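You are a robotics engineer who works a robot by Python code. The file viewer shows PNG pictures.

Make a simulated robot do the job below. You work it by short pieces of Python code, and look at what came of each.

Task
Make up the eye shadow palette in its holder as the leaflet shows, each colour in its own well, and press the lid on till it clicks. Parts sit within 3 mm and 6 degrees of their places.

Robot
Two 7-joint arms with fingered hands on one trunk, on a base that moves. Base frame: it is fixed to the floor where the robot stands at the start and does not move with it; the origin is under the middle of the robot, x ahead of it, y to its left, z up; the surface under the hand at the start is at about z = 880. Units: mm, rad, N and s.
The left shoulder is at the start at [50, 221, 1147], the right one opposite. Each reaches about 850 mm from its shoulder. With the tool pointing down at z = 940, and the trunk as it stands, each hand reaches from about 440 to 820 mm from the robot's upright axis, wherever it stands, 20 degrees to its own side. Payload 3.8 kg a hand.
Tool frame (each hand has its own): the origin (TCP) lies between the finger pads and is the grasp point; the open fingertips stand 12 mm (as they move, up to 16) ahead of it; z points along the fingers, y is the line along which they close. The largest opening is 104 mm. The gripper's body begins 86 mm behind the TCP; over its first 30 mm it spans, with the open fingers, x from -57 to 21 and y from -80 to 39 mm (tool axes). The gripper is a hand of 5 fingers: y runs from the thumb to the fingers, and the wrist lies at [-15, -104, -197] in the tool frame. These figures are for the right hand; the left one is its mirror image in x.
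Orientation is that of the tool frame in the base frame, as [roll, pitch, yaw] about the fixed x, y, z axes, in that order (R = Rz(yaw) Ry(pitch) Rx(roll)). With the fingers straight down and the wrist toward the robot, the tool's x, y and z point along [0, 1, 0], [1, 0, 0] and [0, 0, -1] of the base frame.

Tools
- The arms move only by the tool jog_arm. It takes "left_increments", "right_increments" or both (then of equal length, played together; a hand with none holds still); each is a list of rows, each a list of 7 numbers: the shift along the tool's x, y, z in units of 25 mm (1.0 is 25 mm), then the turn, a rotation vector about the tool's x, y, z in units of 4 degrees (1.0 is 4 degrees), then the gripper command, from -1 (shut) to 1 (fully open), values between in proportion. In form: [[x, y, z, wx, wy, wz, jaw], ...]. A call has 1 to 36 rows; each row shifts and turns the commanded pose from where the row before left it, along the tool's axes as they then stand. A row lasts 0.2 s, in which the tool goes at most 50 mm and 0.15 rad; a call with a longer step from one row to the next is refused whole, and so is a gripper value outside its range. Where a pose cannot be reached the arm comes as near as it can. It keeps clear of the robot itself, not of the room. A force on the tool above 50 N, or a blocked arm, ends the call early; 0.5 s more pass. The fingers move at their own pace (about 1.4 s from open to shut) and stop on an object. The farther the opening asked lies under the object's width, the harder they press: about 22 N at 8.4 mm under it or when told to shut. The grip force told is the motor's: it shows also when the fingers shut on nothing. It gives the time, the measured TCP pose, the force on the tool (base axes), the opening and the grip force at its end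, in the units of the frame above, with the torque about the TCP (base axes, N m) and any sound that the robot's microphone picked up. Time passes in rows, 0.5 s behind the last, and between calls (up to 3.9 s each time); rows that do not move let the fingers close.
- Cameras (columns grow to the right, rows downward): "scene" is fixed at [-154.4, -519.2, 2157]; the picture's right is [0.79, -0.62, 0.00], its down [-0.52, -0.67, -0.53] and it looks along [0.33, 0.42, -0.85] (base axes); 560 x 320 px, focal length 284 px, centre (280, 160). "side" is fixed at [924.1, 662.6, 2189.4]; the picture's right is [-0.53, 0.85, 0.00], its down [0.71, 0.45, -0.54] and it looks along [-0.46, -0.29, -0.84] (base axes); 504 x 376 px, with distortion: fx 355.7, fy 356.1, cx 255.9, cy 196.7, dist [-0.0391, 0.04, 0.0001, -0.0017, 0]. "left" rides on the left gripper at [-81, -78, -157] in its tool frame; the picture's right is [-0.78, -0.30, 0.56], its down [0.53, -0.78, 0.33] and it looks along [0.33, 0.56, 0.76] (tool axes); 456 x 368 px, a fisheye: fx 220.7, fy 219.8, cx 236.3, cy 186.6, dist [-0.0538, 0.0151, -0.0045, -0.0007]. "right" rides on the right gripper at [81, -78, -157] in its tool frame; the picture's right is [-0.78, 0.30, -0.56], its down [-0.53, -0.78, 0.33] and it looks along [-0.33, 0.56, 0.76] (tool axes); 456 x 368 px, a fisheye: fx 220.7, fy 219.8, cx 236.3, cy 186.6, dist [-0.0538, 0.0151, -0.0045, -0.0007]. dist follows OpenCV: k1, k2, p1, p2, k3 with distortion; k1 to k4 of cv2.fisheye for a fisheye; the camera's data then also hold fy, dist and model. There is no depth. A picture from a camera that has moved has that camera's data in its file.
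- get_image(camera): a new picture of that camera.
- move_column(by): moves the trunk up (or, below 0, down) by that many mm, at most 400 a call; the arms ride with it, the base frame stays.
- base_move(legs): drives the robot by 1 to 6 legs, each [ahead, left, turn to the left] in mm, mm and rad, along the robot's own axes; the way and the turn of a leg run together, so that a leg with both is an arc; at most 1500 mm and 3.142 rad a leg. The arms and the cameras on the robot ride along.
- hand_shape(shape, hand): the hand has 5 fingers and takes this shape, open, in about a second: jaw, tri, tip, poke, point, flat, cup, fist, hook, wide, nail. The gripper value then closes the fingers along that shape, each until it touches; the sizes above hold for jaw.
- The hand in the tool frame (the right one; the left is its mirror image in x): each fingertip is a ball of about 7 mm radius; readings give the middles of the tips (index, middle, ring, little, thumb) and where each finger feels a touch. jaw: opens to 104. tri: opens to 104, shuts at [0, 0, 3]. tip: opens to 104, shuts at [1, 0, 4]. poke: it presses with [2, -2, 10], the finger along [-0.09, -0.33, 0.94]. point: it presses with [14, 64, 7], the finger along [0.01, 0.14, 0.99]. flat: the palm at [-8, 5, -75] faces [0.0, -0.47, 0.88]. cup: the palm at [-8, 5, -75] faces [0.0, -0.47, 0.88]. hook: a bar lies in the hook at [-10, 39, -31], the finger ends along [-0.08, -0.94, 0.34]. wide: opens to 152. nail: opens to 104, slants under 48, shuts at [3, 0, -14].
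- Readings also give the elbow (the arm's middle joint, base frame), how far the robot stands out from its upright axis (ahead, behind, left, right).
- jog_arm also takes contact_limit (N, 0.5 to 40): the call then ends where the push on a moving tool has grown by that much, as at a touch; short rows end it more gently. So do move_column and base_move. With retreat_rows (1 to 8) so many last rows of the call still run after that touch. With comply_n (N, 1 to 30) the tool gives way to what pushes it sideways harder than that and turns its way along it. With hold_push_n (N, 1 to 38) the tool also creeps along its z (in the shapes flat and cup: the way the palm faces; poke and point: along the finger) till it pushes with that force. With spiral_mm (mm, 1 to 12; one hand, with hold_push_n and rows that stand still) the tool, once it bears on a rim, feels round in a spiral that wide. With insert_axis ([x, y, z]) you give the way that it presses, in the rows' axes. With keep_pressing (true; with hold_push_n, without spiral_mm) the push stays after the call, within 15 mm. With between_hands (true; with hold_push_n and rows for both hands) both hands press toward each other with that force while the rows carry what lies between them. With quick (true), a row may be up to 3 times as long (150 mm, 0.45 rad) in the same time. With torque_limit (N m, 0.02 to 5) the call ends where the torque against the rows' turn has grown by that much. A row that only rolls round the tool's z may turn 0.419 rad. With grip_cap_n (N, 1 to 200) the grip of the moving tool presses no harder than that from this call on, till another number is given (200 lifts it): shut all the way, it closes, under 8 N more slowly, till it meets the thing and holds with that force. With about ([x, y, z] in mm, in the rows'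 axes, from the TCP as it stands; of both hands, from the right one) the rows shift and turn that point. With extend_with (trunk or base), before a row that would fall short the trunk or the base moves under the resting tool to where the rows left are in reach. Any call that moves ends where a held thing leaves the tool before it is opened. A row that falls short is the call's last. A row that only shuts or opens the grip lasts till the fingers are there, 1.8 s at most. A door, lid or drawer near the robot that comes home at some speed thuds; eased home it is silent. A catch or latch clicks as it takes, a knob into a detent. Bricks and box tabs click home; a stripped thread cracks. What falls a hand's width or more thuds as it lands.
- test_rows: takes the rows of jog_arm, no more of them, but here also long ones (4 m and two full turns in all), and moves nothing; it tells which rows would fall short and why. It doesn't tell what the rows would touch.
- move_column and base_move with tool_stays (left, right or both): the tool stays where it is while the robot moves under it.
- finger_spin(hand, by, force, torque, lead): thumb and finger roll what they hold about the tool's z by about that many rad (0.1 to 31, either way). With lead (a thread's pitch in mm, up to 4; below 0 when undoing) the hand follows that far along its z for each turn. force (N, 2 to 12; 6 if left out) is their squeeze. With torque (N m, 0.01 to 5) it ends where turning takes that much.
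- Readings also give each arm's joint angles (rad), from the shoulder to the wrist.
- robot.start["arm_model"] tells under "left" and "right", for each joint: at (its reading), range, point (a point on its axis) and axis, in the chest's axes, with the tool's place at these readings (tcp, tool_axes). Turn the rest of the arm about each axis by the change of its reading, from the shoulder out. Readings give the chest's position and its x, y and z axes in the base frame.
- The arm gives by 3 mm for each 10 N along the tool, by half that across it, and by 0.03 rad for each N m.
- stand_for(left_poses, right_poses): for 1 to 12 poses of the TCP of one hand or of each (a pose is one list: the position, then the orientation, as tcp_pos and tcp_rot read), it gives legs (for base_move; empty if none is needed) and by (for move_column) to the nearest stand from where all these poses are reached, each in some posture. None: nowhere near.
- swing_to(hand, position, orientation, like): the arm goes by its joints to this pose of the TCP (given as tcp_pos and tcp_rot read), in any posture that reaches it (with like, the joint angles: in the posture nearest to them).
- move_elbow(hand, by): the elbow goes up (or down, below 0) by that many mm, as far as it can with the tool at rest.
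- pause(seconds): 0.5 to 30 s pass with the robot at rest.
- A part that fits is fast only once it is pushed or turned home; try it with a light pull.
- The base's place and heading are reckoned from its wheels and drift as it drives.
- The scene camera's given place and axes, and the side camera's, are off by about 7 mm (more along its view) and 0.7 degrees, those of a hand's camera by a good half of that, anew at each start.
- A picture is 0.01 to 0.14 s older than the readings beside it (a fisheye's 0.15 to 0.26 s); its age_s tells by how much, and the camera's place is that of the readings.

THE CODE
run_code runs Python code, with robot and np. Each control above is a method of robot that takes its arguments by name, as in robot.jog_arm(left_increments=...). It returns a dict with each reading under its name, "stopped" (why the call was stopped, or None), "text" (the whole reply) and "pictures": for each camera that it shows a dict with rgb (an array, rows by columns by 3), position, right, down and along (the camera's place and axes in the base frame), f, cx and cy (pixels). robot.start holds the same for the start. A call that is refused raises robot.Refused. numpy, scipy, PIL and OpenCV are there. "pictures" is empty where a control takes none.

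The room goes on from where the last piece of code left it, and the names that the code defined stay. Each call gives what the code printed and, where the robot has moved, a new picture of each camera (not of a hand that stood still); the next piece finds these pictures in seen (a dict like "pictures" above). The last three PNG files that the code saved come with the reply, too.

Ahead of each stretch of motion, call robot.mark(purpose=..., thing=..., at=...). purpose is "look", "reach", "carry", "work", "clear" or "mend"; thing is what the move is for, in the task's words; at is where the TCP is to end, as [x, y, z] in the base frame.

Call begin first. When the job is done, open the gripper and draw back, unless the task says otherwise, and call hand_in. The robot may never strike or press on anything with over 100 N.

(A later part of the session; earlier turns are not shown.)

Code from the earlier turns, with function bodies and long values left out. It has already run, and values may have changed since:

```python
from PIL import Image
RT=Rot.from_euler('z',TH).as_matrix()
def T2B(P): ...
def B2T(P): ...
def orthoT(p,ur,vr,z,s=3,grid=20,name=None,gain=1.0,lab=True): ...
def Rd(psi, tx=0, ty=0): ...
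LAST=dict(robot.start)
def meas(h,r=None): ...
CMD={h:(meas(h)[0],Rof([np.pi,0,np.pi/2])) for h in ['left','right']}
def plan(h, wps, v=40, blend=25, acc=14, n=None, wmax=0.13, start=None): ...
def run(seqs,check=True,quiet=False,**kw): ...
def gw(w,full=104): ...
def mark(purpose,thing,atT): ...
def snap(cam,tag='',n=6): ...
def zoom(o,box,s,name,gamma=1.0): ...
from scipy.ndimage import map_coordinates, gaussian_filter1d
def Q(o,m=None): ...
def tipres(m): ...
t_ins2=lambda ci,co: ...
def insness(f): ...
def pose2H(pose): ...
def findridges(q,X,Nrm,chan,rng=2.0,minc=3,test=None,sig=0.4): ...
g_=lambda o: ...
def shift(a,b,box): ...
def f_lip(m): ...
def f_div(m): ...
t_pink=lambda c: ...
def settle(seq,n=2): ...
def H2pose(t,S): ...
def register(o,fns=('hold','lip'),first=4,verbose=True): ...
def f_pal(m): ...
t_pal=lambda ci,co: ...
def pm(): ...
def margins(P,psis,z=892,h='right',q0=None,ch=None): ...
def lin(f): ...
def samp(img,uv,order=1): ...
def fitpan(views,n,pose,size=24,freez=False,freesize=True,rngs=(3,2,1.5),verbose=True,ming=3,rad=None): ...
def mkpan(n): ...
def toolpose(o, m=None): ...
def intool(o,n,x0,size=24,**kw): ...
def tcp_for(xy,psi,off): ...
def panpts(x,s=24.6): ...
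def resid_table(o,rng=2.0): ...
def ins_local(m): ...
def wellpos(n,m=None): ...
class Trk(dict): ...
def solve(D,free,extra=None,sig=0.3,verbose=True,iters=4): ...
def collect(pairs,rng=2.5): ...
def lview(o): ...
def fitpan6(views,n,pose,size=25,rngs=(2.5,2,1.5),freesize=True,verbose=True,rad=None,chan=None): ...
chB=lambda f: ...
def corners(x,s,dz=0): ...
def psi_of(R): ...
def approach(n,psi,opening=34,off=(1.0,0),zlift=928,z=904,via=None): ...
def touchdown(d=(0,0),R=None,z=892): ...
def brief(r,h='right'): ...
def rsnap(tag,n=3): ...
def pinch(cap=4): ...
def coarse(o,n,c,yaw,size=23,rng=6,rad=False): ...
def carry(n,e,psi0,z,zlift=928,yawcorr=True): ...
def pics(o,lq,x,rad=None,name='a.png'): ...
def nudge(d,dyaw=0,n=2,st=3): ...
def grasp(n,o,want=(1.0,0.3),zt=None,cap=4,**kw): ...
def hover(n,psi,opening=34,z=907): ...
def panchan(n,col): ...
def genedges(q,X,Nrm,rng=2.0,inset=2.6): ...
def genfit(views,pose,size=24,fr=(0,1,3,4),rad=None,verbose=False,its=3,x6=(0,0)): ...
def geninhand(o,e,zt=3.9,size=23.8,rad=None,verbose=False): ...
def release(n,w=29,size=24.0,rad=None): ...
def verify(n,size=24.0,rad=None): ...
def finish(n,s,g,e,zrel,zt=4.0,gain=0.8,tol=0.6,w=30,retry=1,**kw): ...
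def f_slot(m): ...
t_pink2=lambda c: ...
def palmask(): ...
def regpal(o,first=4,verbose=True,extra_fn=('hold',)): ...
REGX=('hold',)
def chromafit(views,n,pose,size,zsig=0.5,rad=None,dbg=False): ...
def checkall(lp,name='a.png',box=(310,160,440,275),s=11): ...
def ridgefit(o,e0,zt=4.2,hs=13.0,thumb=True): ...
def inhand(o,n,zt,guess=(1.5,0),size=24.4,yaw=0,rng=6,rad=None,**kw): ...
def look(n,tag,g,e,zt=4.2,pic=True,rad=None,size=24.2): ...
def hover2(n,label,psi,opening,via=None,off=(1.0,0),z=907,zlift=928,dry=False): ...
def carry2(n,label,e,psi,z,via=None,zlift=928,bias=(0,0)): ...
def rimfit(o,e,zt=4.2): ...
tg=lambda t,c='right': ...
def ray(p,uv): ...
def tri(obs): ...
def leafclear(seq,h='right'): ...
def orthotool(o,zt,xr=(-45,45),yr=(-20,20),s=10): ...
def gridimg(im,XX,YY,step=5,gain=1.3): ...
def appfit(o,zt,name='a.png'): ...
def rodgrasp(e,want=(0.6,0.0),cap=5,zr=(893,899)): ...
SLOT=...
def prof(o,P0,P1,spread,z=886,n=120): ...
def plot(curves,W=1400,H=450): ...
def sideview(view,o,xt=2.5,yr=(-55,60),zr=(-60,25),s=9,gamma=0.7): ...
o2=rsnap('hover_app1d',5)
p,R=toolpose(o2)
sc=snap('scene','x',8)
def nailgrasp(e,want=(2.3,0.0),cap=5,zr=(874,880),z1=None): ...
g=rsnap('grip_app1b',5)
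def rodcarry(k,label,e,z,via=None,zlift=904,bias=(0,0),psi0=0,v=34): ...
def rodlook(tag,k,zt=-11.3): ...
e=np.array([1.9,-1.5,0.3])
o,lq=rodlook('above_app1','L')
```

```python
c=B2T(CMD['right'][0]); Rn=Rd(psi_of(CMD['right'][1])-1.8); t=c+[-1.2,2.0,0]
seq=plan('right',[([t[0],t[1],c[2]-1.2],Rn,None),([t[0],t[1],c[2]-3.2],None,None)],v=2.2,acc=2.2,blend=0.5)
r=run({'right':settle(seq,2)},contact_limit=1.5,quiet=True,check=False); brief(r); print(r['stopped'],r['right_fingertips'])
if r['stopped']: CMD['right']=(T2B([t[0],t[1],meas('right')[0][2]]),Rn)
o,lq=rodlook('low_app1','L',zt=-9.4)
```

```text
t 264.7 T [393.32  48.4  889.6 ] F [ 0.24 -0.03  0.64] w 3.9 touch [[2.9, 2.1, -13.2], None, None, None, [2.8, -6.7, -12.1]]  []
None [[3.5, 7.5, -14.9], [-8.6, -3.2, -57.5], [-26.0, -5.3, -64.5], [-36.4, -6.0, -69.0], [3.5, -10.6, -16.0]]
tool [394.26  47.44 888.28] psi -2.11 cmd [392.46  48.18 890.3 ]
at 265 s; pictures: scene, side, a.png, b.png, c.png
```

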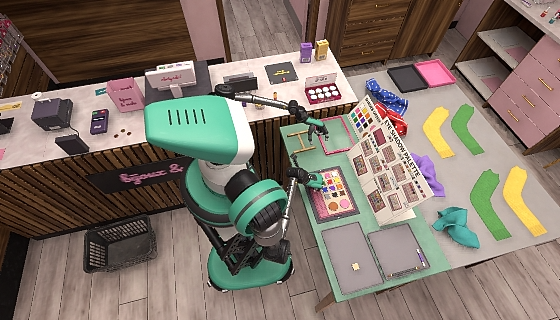

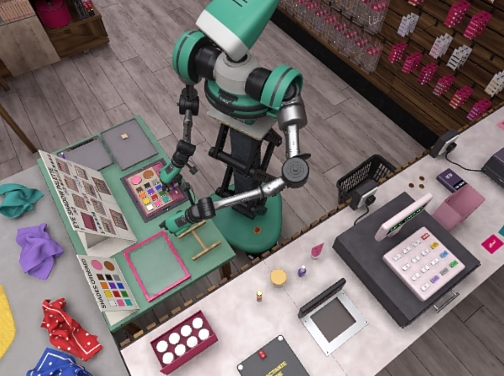

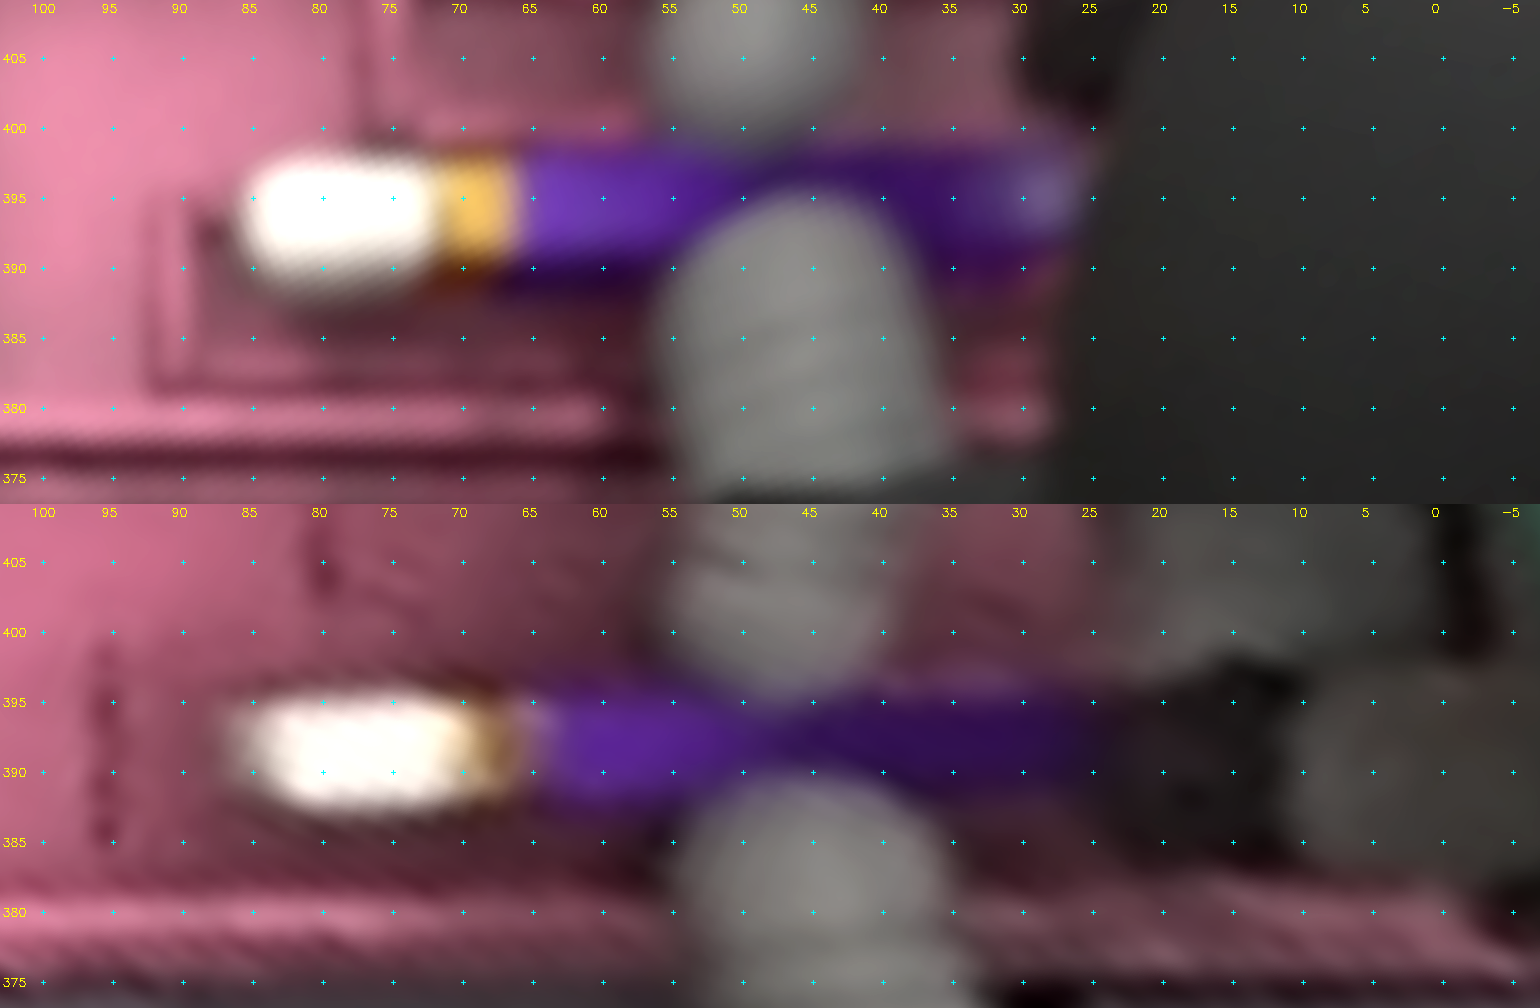

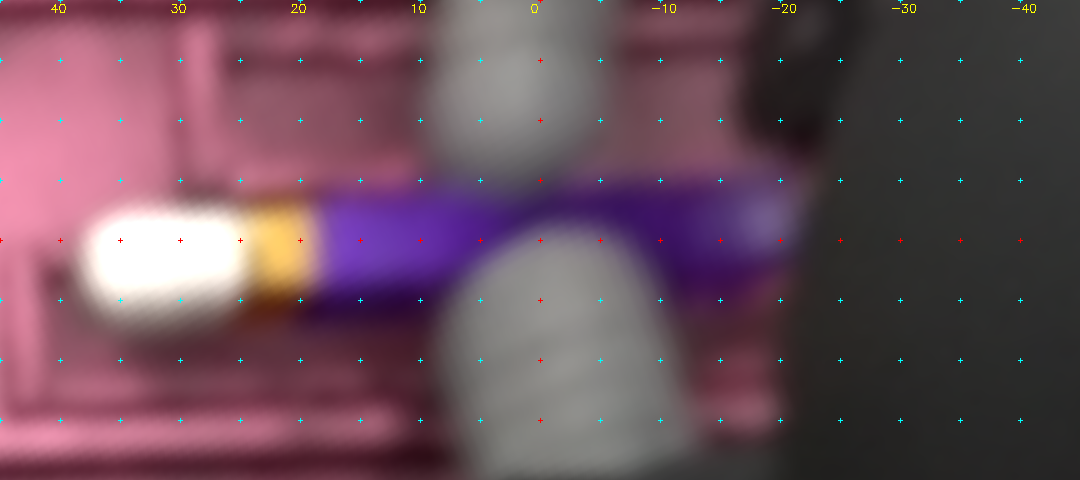

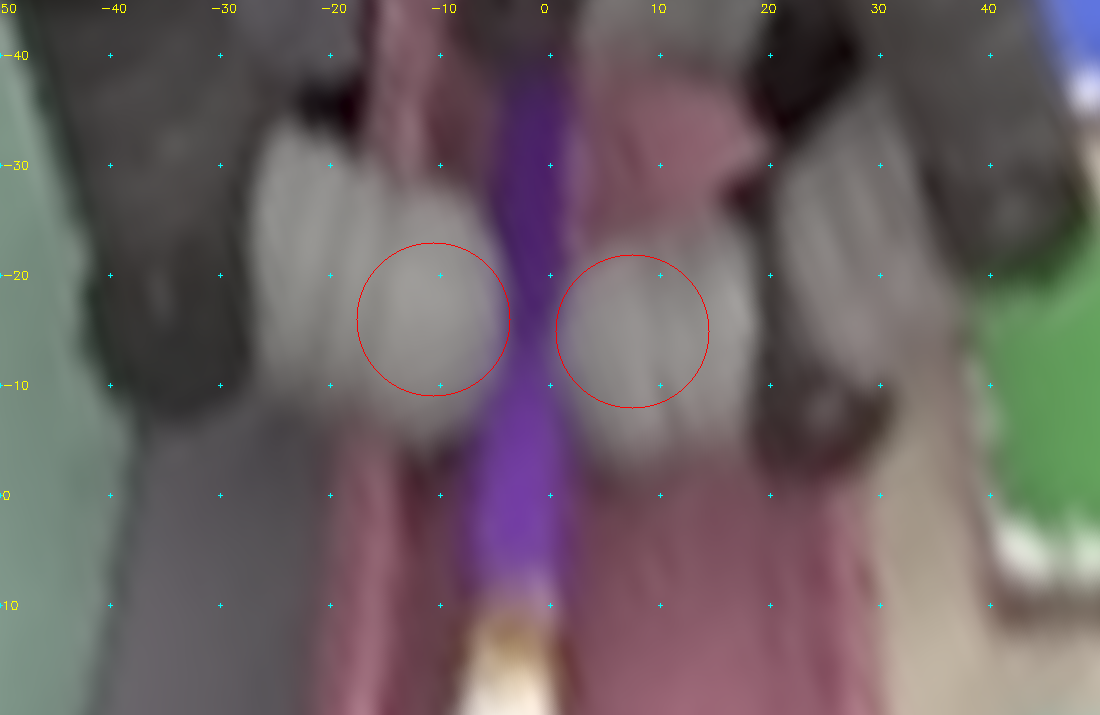

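```python
p,R=CMD['right']; r=run({'right':[(p,R,gw(14))]*3},check=False,quiet=True); brief(r); print(r['right_fingertips'])
def rodcheck(tag,k,z=894.4):
    o=rsnap(tag,5)
    for f in (5,3): regpal(o,f,False,REGX)
    lq=snap('left',tag,6); lview(lq); w=SLOT[k]; hl=55 if k!='B' else 92; s=14 if k!='B' else 9
    a=orthoT(Q(o),(w[0]-18,w[0]+18),(w[1]-hl,w[1]+hl),z,s=s,grid=5,gain=1.25); b=orthoT(Q(lq),(w[0]-18,w[0]+18),(w[1]-hl,w[1]+hl),z,s=s,grid=5,gain=1.1)
    Image.fromarray(np.vstack([a,b])).save('a.png'); return o,lq
o,lq=rodcheck('rel_app1','L')
```

```text
t 266.4 T [393.29  48.71 889.4 ] F [ 0.27 -0.1   1.01] w 15.4 touch [None, None, None, None, [1.2, -16.5, -7.8]]  []
[[3.4, 12.2, -12.7], [-8.6, -3.2, -57.5], [-26.0, -5.3, -64.5], [-36.4, -6.0, -69.0], [2.5, -17.7, -15.9]]
at 266 s; pictures: scene, right, side, a.png
```

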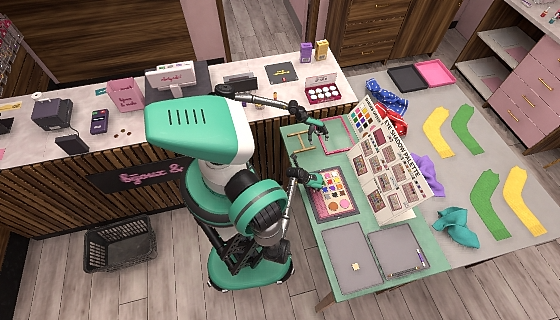

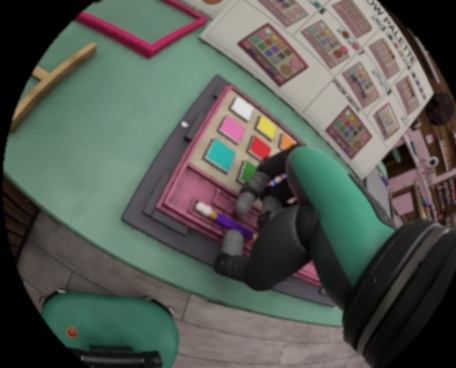

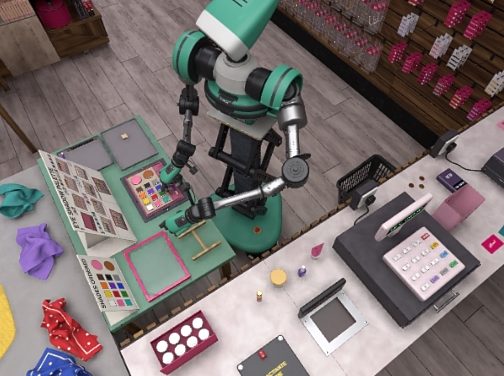

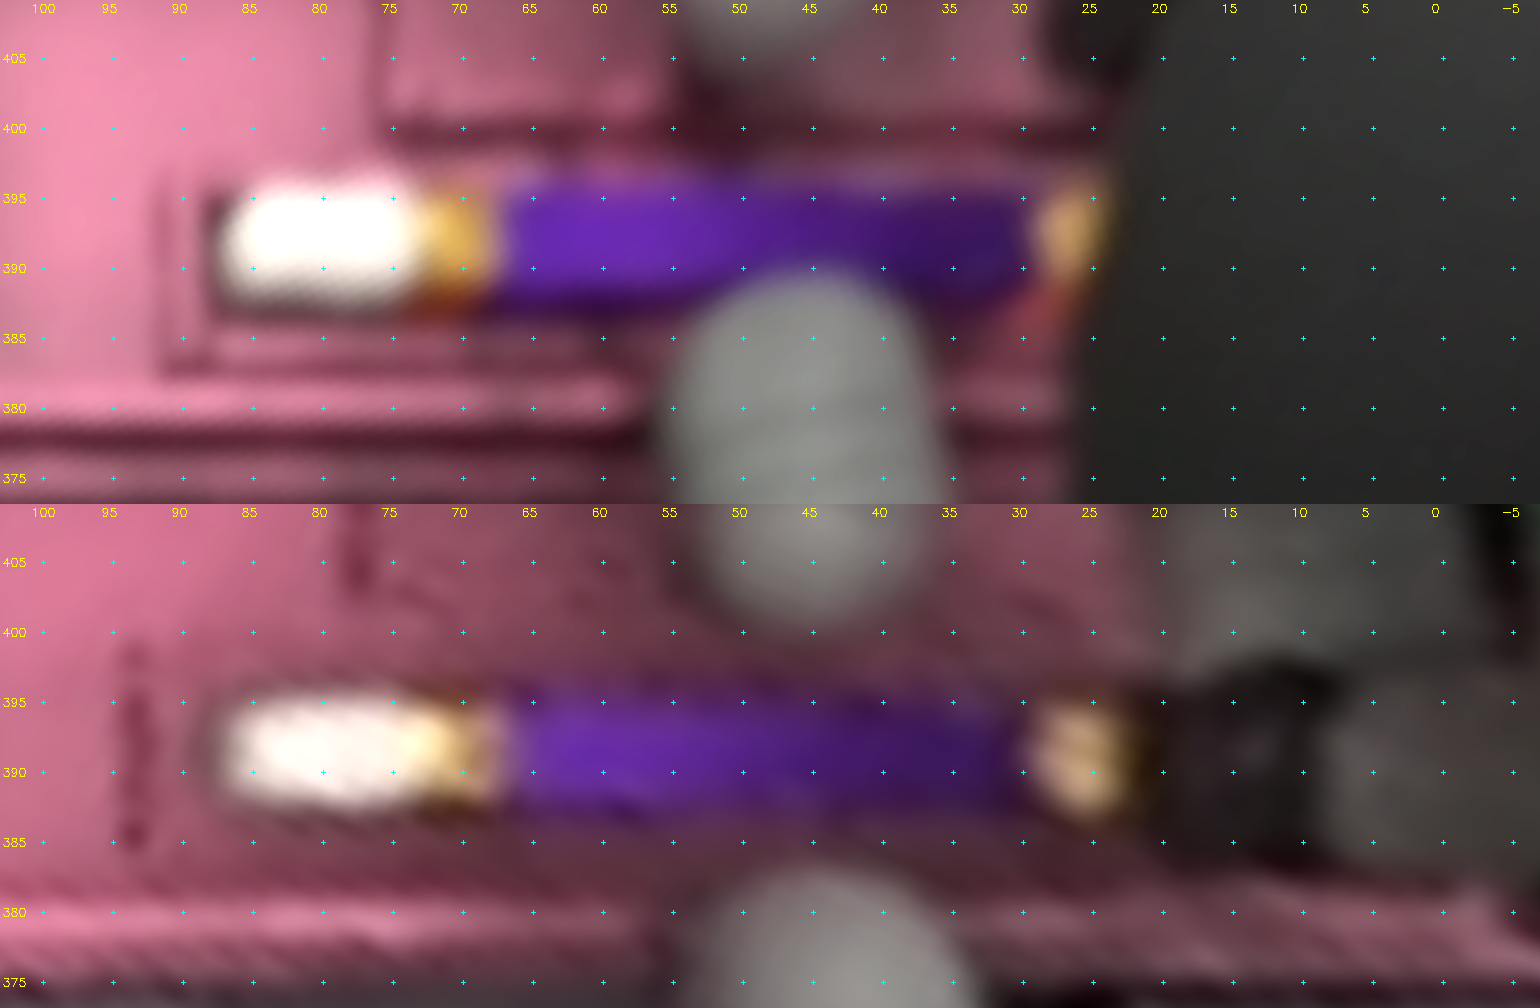

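```python
c=B2T(CMD['right'][0]); t=[638,-419]
wps=[([c[0],c[1],912],None,None),([440,-130,922],Rd(-20),gw(20)),([545,-335,922],Rd(-62),None),([*t,915],Rd(-90),None),([*t,893],None,None)]
seq=settle(plan('right',wps,v=44,acc=9,blend=20),3); lc=leafclear(seq); print(len(seq),lc); assert lc>10
mark('reach','brush',[*t,885]); r=run({'right':seq},quiet=True); brief(r); print(r['right_fingertips'],r['right_joint angles'])
o=rsnap('hover_brush',8); p,R=toolpose(o); print(B2T(p),psi_of(R))
im,XX,YY=orthotool(o,p[2]-888.3,xr=(-80,130),yr=(-15,45),s=8); Image.fromarray(gridimg(im,XX,YY,gain=1.5)).save('a.png')
sc=snap('scene','hover_brush',10); orthoT(Q(sc),(550,780),(-470,-340),888.3,s=4,grid=10,name='b.png');
```

```text
23 52.64084834921357
t 271.2 T [ 638.65 -419.09  894.2 ] F [0.44 0.47 0.03] w 19.0 touch None  []
[[3.3, 17.3, -13.2], [-9.0, -3.9, -46.7], [-24.3, -6.9, -54.9], [-35.6, -8.2, -61.9], [1.8, -17.9, -15.4]] [0.504, 0.555, 0.232, 0.979, -0.291, -1.576, 1.496]
[ 640.12 -419.77  893.31] -90.06009259994985
at 271 s; pictures: scene, right, side, a.png, b.png
```

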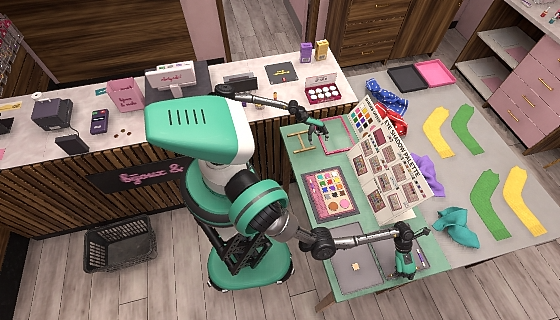

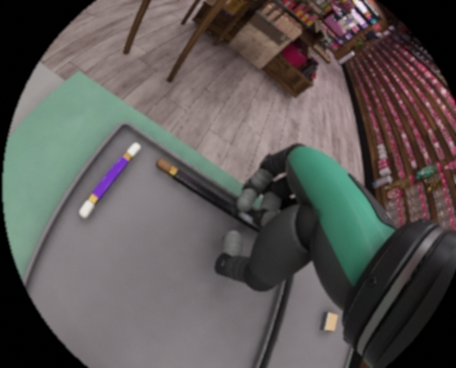

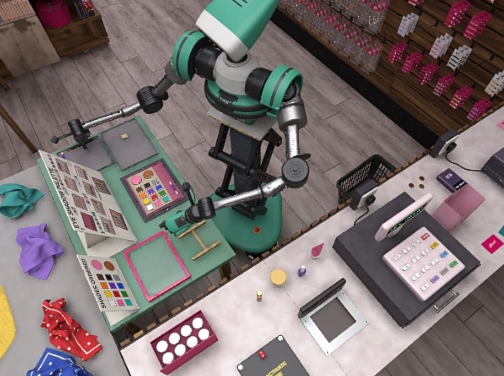

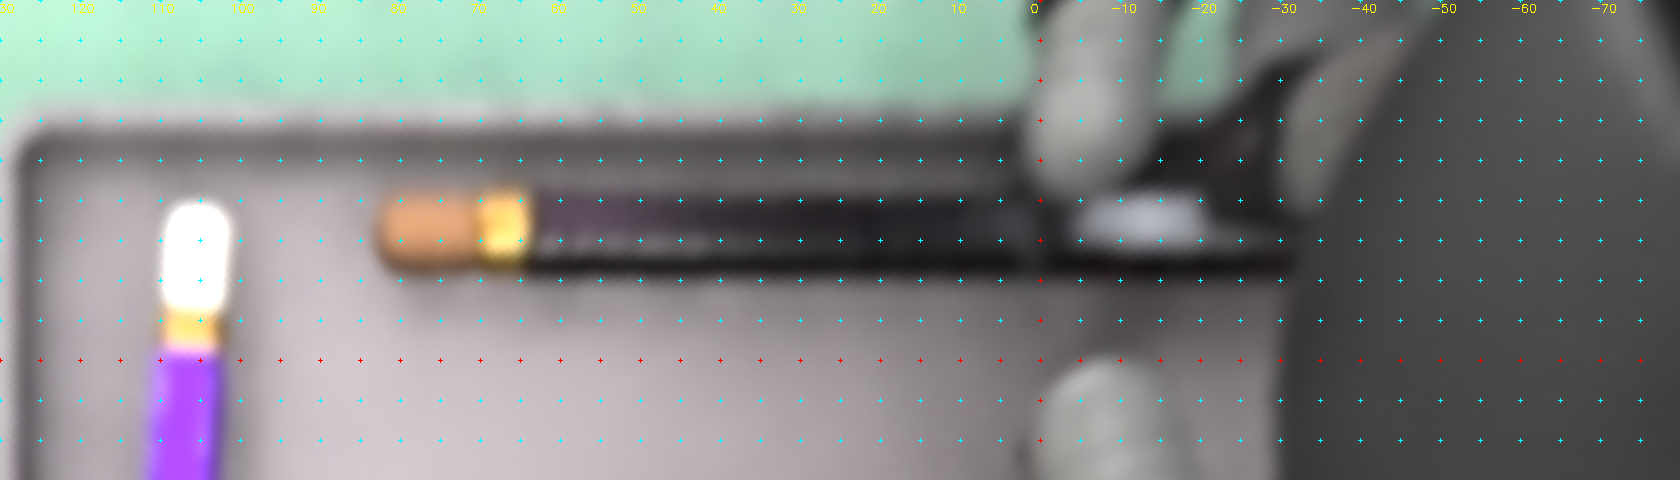

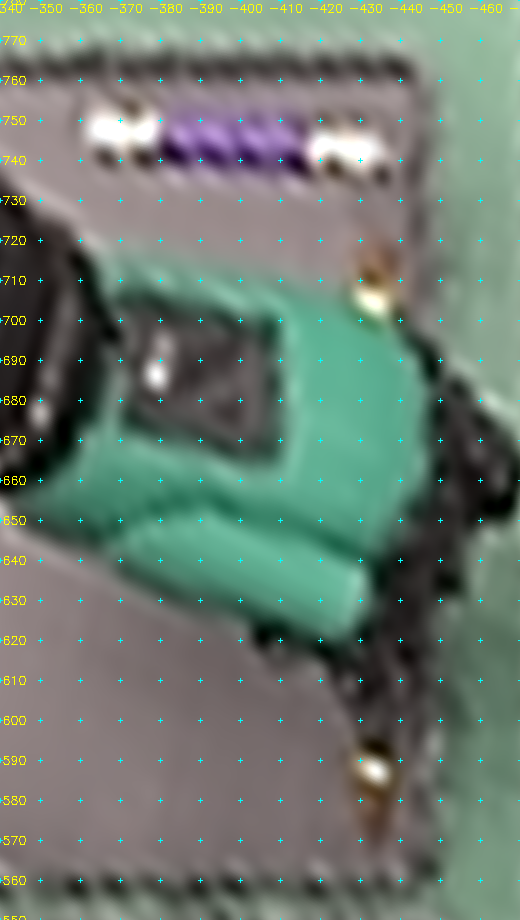

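```python
def rolloff(stroke,ahead,y0,label,shift=(0,0),zr=(882,888),dpsi=0):
    R=Rd(psi_of(CMD['right'][1])+dpsi); Rt=RT.T@R; c=B2T(CMD['right'][0])+Rt@[shift[0],shift[1],0]; ydir=Rt[:,1]
    r=run({'right':plan('right',[([c[0],c[1],c[2]-2.5],R,None),([c[0],c[1],880],None,None)],v=2.6,acc=2.6,blend=1.5)},contact_limit=1.3,quiet=True); brief(r)
    z=meas('right')[0][2]; assert zr[0]<z<zr[1],'unexpected height'; c[2]=z; CMD['right']=(T2B(c),R)
    a=c-stroke*ydir; b=c+(y0-ahead)*ydir; mark('work',label,a)
    s1=plan('right',[([a[0],a[1],z-0.3],None,None)],v=6,acc=3)
    s2=plan('right',[([a[0],a[1],z+8],None,None),([b[0],b[1],z+9],None,gw(20)),([b[0],b[1],z+6.5],None,None)],v=10,acc=4,blend=5,start=(s1[-1][0],s1[-1][1]))
    r=run({'right':settle(s1+[s1[-1]]+s2,3)},quiet=True); brief(r); print(r['stopped'])
rolloff(50,35,15.6,'brush',shift=(0,1.0))
o=rsnap('hover_brush2',8); p,R=toolpose(o); print(B2T(p),psi_of(R))
im,XX,YY=orthotool(o,p[2]-888.3,xr=(-80,130),yr=(-30,60),s=8); Image.fromarray(gridimg(im,XX,YY,gain=1.5)).save('a.png')
```

```text
t 272.8 T [ 637.99 -419.82  886.9 ] F [ 1.25 -0.1   1.  ] w 20.4 touch None STOP []
t 277.1 T [ 637.85 -400.74  892.3 ] F [-0.03 -0.31  0.15] w 20.4 touch None  []
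None
[ 639.05 -402.33  892.17] -90.13412340752491
at 277 s; pictures: scene, right, side, a.png
```

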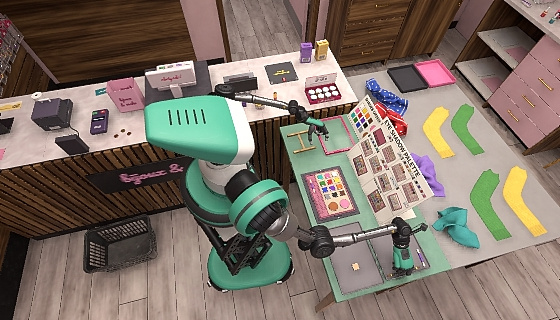

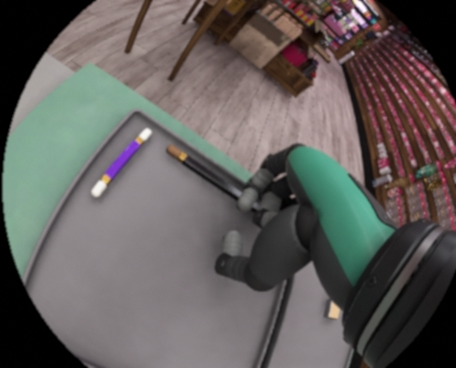

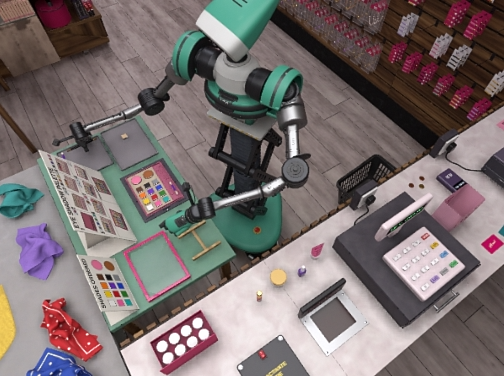

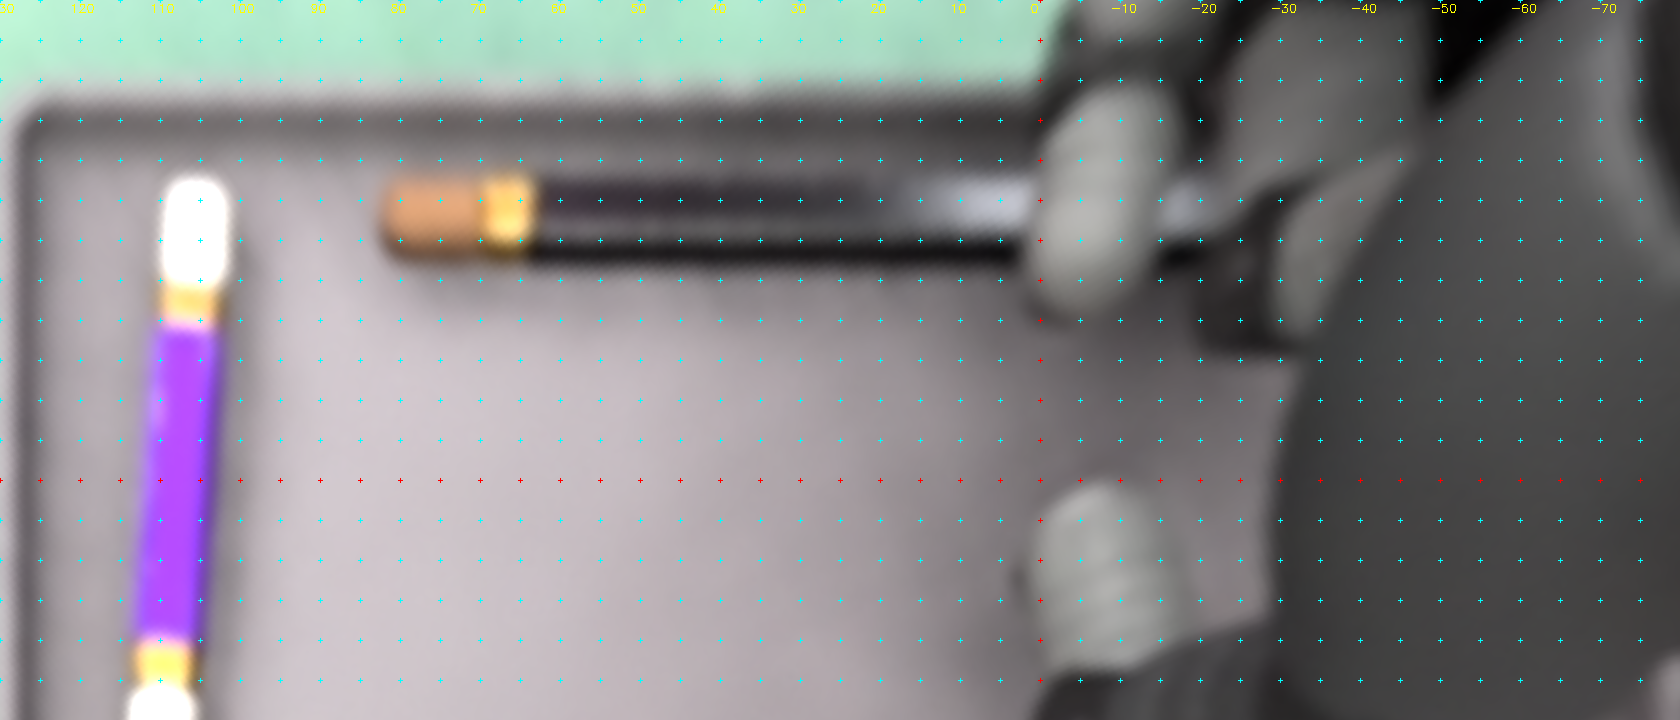

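```python
c=B2T(CMD['right'][0]); R5=Rd(-90,-5); mark('mend','brush',[638,-423.6,884.5])
s1=plan('right',[([638,-422,c[2]],R5,gw(14)),([638,-423.6,c[2]-2.5],None,None)],v=8,acc=4,blend=2)
s2=plan('right',[([638,-423.6,880],None,gw(14))],v=2.2,acc=2.2,start=(s1[-1][0],s1[-1][1])); s2=[(p,R,gw(14)) for p,R,g in s2]
r=run({'right':s1},quiet=True); brief(r)
r=run({'right':s2},contact_limit=1.8,quiet=True); brief(r); print(r['right_fingertips'],r['right_moment'])
z=meas('right')[0][2]; CMD['right']=(T2B([638,-423.6,z]),R5)
o=rsnap('on_brush',8); p,R=toolpose(o); print(B2T(p),psi_of(R))
im,XX,YY=orthotool(o,-2.8,xr=(-80,130),yr=(-30,50),s=8); Image.fromarray(gridimg(im,XX,YY,gain=1.5)).save('a.png')
```

```text
t 278.4 T [ 638.19 -423.23  891.  ] F [-0.16  0.37 -0.7 ] w 14.0 touch None  []
t 279.9 T [ 637.54 -423.74  885.1 ] F [ 0.24 -0.55  1.4 ] w 14.7 touch [[7.4, 9.7, -6.6], None, None, None, None] STOP []
[[2.6, 15.1, -14.3], [-9.0, -3.9, -46.7], [-24.3, -6.9, -54.9], [-35.6, -8.2, -61.9], [3.3, -15.2, -15.1]] [0.0, 0.0, -0.02]
[ 638.86 -424.28  883.72] -90.0473554732704
at 280 s; pictures: scene, right, side, a.png
```

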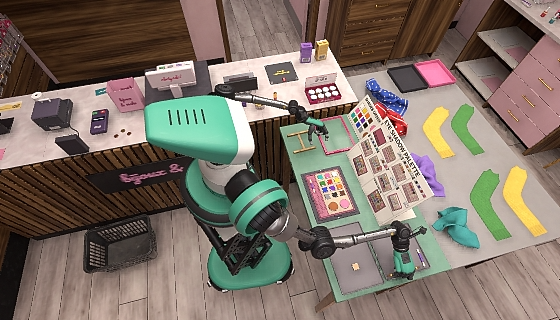

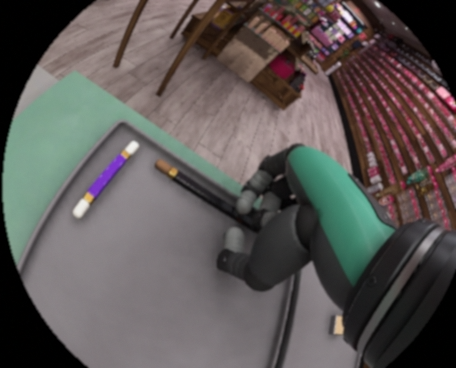

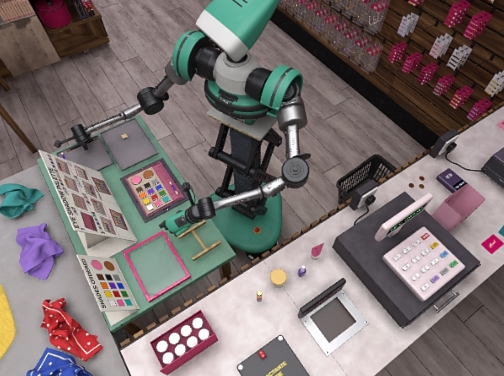

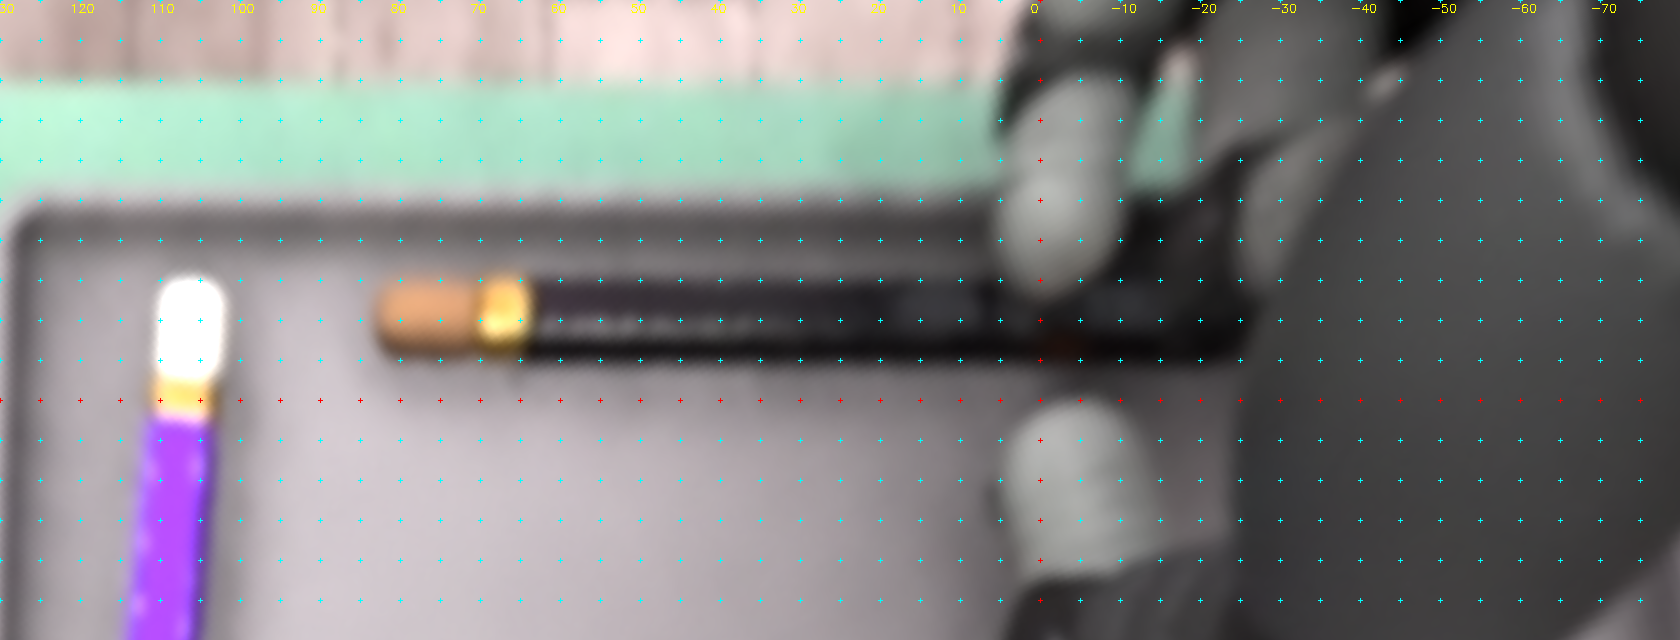

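```python
c=B2T(CMD['right'][0]); a=c+[0,46,-2.2]; mark('work','brush',a)
r=run({'right':settle(plan('right',[(a,None,None)],v=6,acc=3),2)},quiet=True); brief(r); print(r['right_fingertips'])
o=rsnap('rolled_brush',8); p,R=toolpose(o); print(B2T(p),psi_of(R))
orthoT(Q(o),(600,780),(-460,-340),888,s=6,grid=10,gain=1.4,name='a.png');
```

```text
t 282.6 T [ 639.38 -378.52  883.9 ] F [-0.68 -0.14  4.78] w 14.2 touch [[5.8, 12.7, -7.1], None, None, None, None]  []
[[3.2, 13.7, -14.0], [-9.0, -3.9, -46.7], [-24.3, -6.9, -54.9], [-35.6, -8.2, -61.9], [3.3, -15.2, -15.1]]
[ 639.55 -377.69  883.29] -90.14115721067083
at 283 s; pictures: scene, right, side, a.png
```

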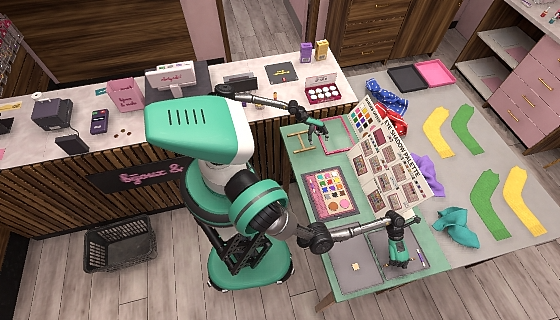

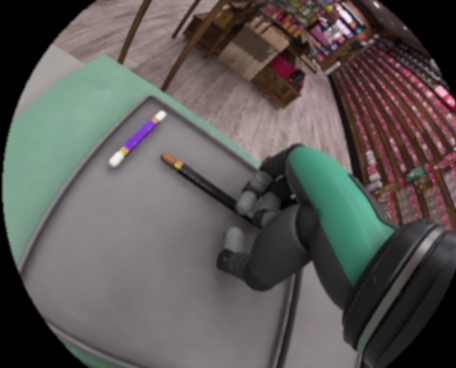

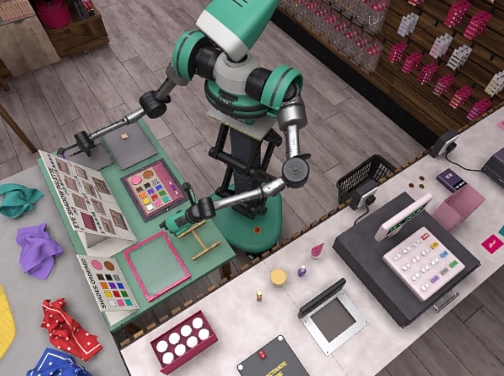

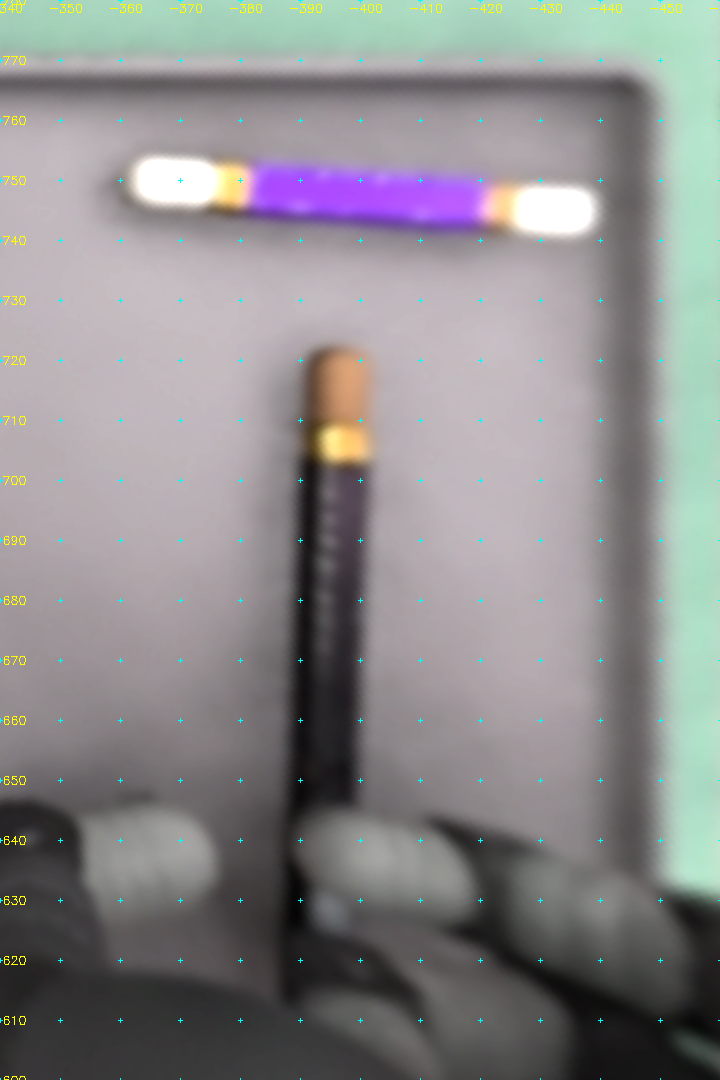

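```python
c=B2T(CMD['right'][0]); mark('reach','brush',[638.7,-393,877])
s2=plan('right',[([c[0],c[1],892],None,None),([638.7,-392.5,893],Rd(-92.3),gw(20)),([638.7,-393,891],None,None)],v=8,acc=3,blend=5)
r=run({'right':settle(s2,3)},quiet=True); brief(r)
o=rsnap('hover_brush3',8); p,R=toolpose(o); print(B2T(p),psi_of(R))
im,XX,YY=orthotool(o,p[2]-888.3,xr=(-50,100),yr=(-20,20),s=11); Image.fromarray(gridimg(im,XX,YY,gain=1.5)).save('a.png')
def brushfit(o,zt,xs=range(20,62,4),yc=0,verbose=True):
    im,XX,YY=orthotool(o,zt,xr=(-50,100),yr=(yc-14,yc+14),s=10); L=lin(im).mean(-1); ys=YY[:,0]; out=[]
    for x in xs:
        j=np.abs(XX[0]-x)<2; pr=L[:,j].mean(1); k0=np.argmin(gaussian_filter1d(pr,20)); lo=pr[max(k0-30,0):k0+30].min(); ed=[]
        for sg in(-1,1):
            ref=pr[np.clip(k0+sg*np.arange(75,90),0,len(pr)-1)].mean(); th=lo+0.5*(ref-lo); k=np.clip(k0+sg*75,0,len(pr)-1)
            while pr[k]>th and k!=k0: k-=sg
            ed.append(ys[k])
        out.append((x,np.mean(ed),ed[0]-ed[1]))
    out=np.array(out); k=np.polyfit(out[:,0],out[:,1],1)
    g=(im[...,0]-im[...,2])[np.abs(ys-np.polyval(k,67)-1)<2].mean(0); xx=XX[0]; m=(xx>55)&(xx<95); th=0.5*np.median(g[(xx>72)&(xx<79)]); on=xx[m][g[m]>th]
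    if verbose: print('y at x=5 %.2f yaw %.2f width %.1f'%(np.polyval(k,5),-np.degrees(np.arctan(k[0])),np.median(out[:,2])),'tip from %.1f to %.1f'%(on.min(),on.max()))
    return np.array([on.max()-75.3,np.polyval(k,5),-np.degrees(np.arctan(k[0]))])
e=brushfit(o,p[2]-888.3,xs=range(10,62,4)); print(e)
```

```text
t 284.7 T [ 638.47 -393.25  889.1 ] F [ 0.05 -0.08  0.04] w 19.8 touch None  []
[ 640.04 -393.89  890.42] -92.23902484519222
y at x=5 1.72 yaw 1.02 width 11.0 tip from 62.2 to 81.1
[5.8  1.72 1.02]
at 285 s; pictures: scene, right, side, a.png
```

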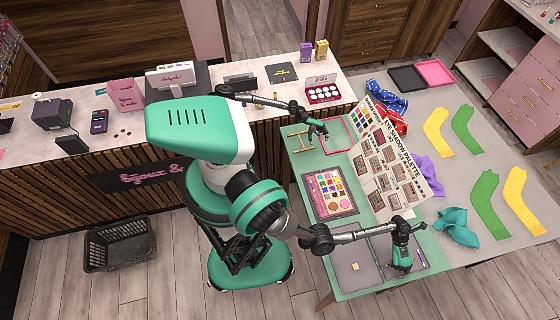

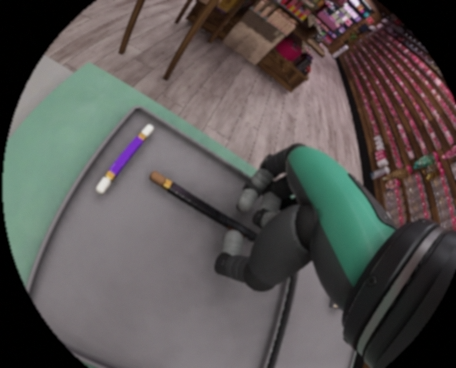

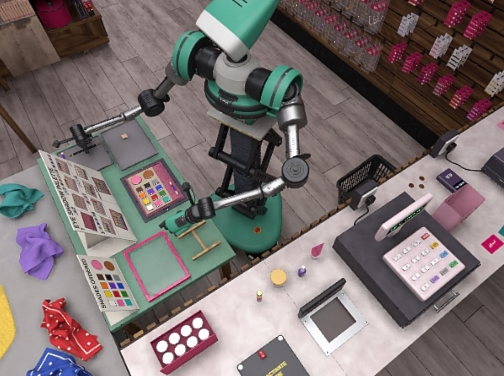

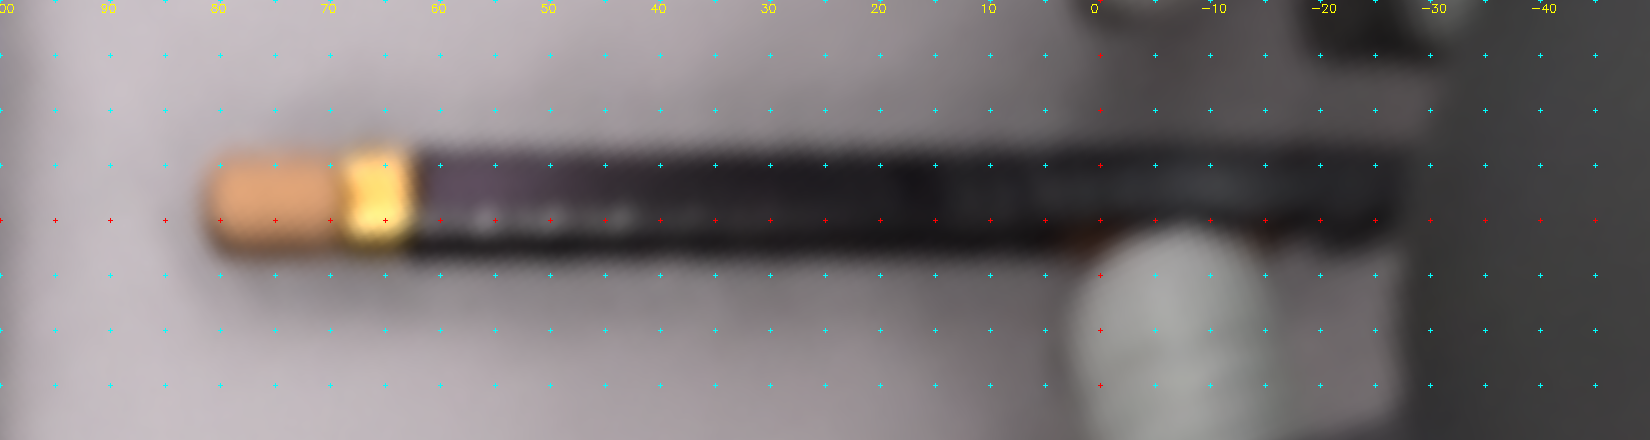

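```python
nailgrasp(np.array([5.8,1.7,0.6]),want=(6.4,-0.3))
g=rsnap('grip_brush',6); e=brushfit(g,-12,xs=range(16,62,4)); print(e)
im,XX,YY=orthotool(g,-12,xr=(-50,100),yr=(-20,20),s=11); Image.fromarray(gridimg(im,XX,YY,gain=1.5)).save('a.png')
```

```text
t 286.4 T [ 638.77 -395.41  877.2 ] F [ 0.12 -0.27 -0.1 ] w 19.9 touch [[7.7, 12.9, -7.0], None, None, None, None] STOP []
t 288.3 T [ 638.85 -395.6   876.7 ] F [ 0.52 -0.43  2.4 ] w 4.4 touch [[3.9, 5.5, -10.8], None, None, None, [1.7, -5.8, -13.8]]  []
[[4.0, 7.8, -14.5], [-8.9, -4.1, -55.5], [-25.0, -8.3, -62.3], [-35.6, -6.6, -68.4], [2.2, -12.1, -15.8]] 4.8
y at x=5 -2.76 yaw 1.92 width 11.0 tip from 62.5 to 81.5
[ 6.2  -2.76  1.92]
at 288 s; pictures: scene, right, side, a.png
```

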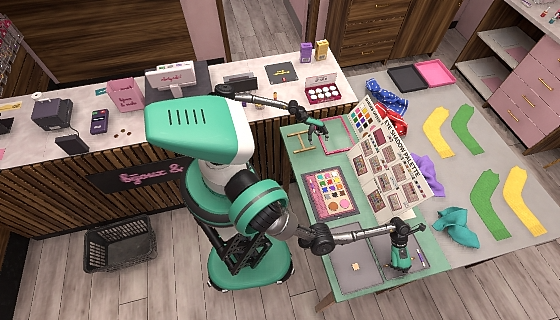

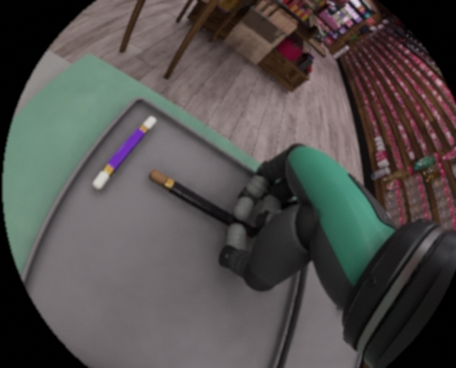

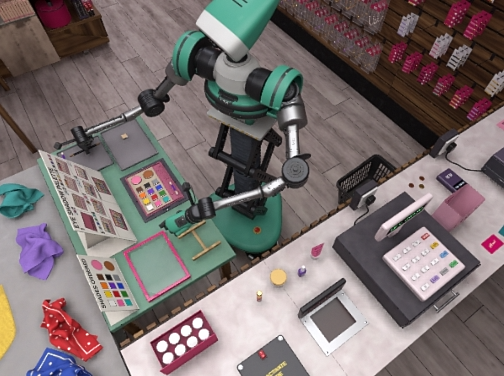

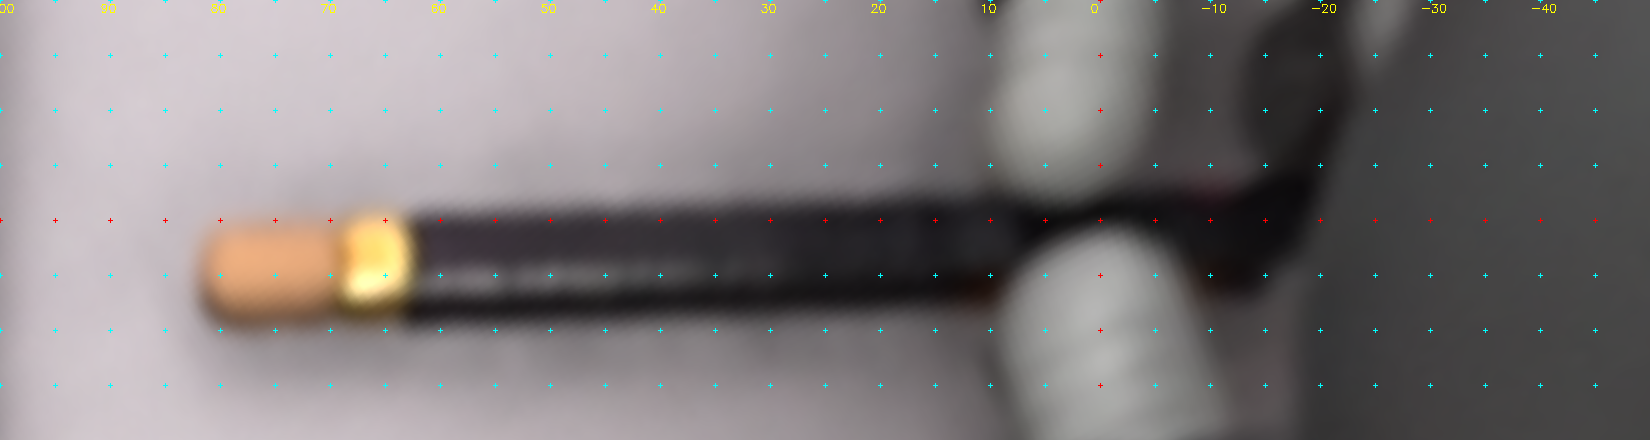

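```python
e=np.array([6.2,-2.0,2.0])
rodcarry('B','brush',e,897,via=[(535,-275,-52),(432,-125,-12)],zlift=910,bias=(-0.5,0.8),v=36)
o,lq=rodlook('above_brush','B',zt=-12.7)
```

```text
27 rows; leaflet clearance 34.85627536319487
t 293.8 T [409.12 -10.22 894.3 ] F [ 0.   -0.05  0.04] w 3.6 touch [[2.8, 1.7, -13.3], None, None, None, [1.8, -5.7, -14.2]]  []
None [[4.0, 7.8, -14.5], [-8.5, -3.6, -57.4], [-25.4, -5.0, -63.9], [-37.3, -6.3, -70.0], [3.1, -11.8, -15.1]]
tool [409.56  -9.06 892.65] psi -2.11 cmd [410.56 -10.55 897.  ]
at 294 s; pictures: scene, right, side, a.png, b.png, c.png
```

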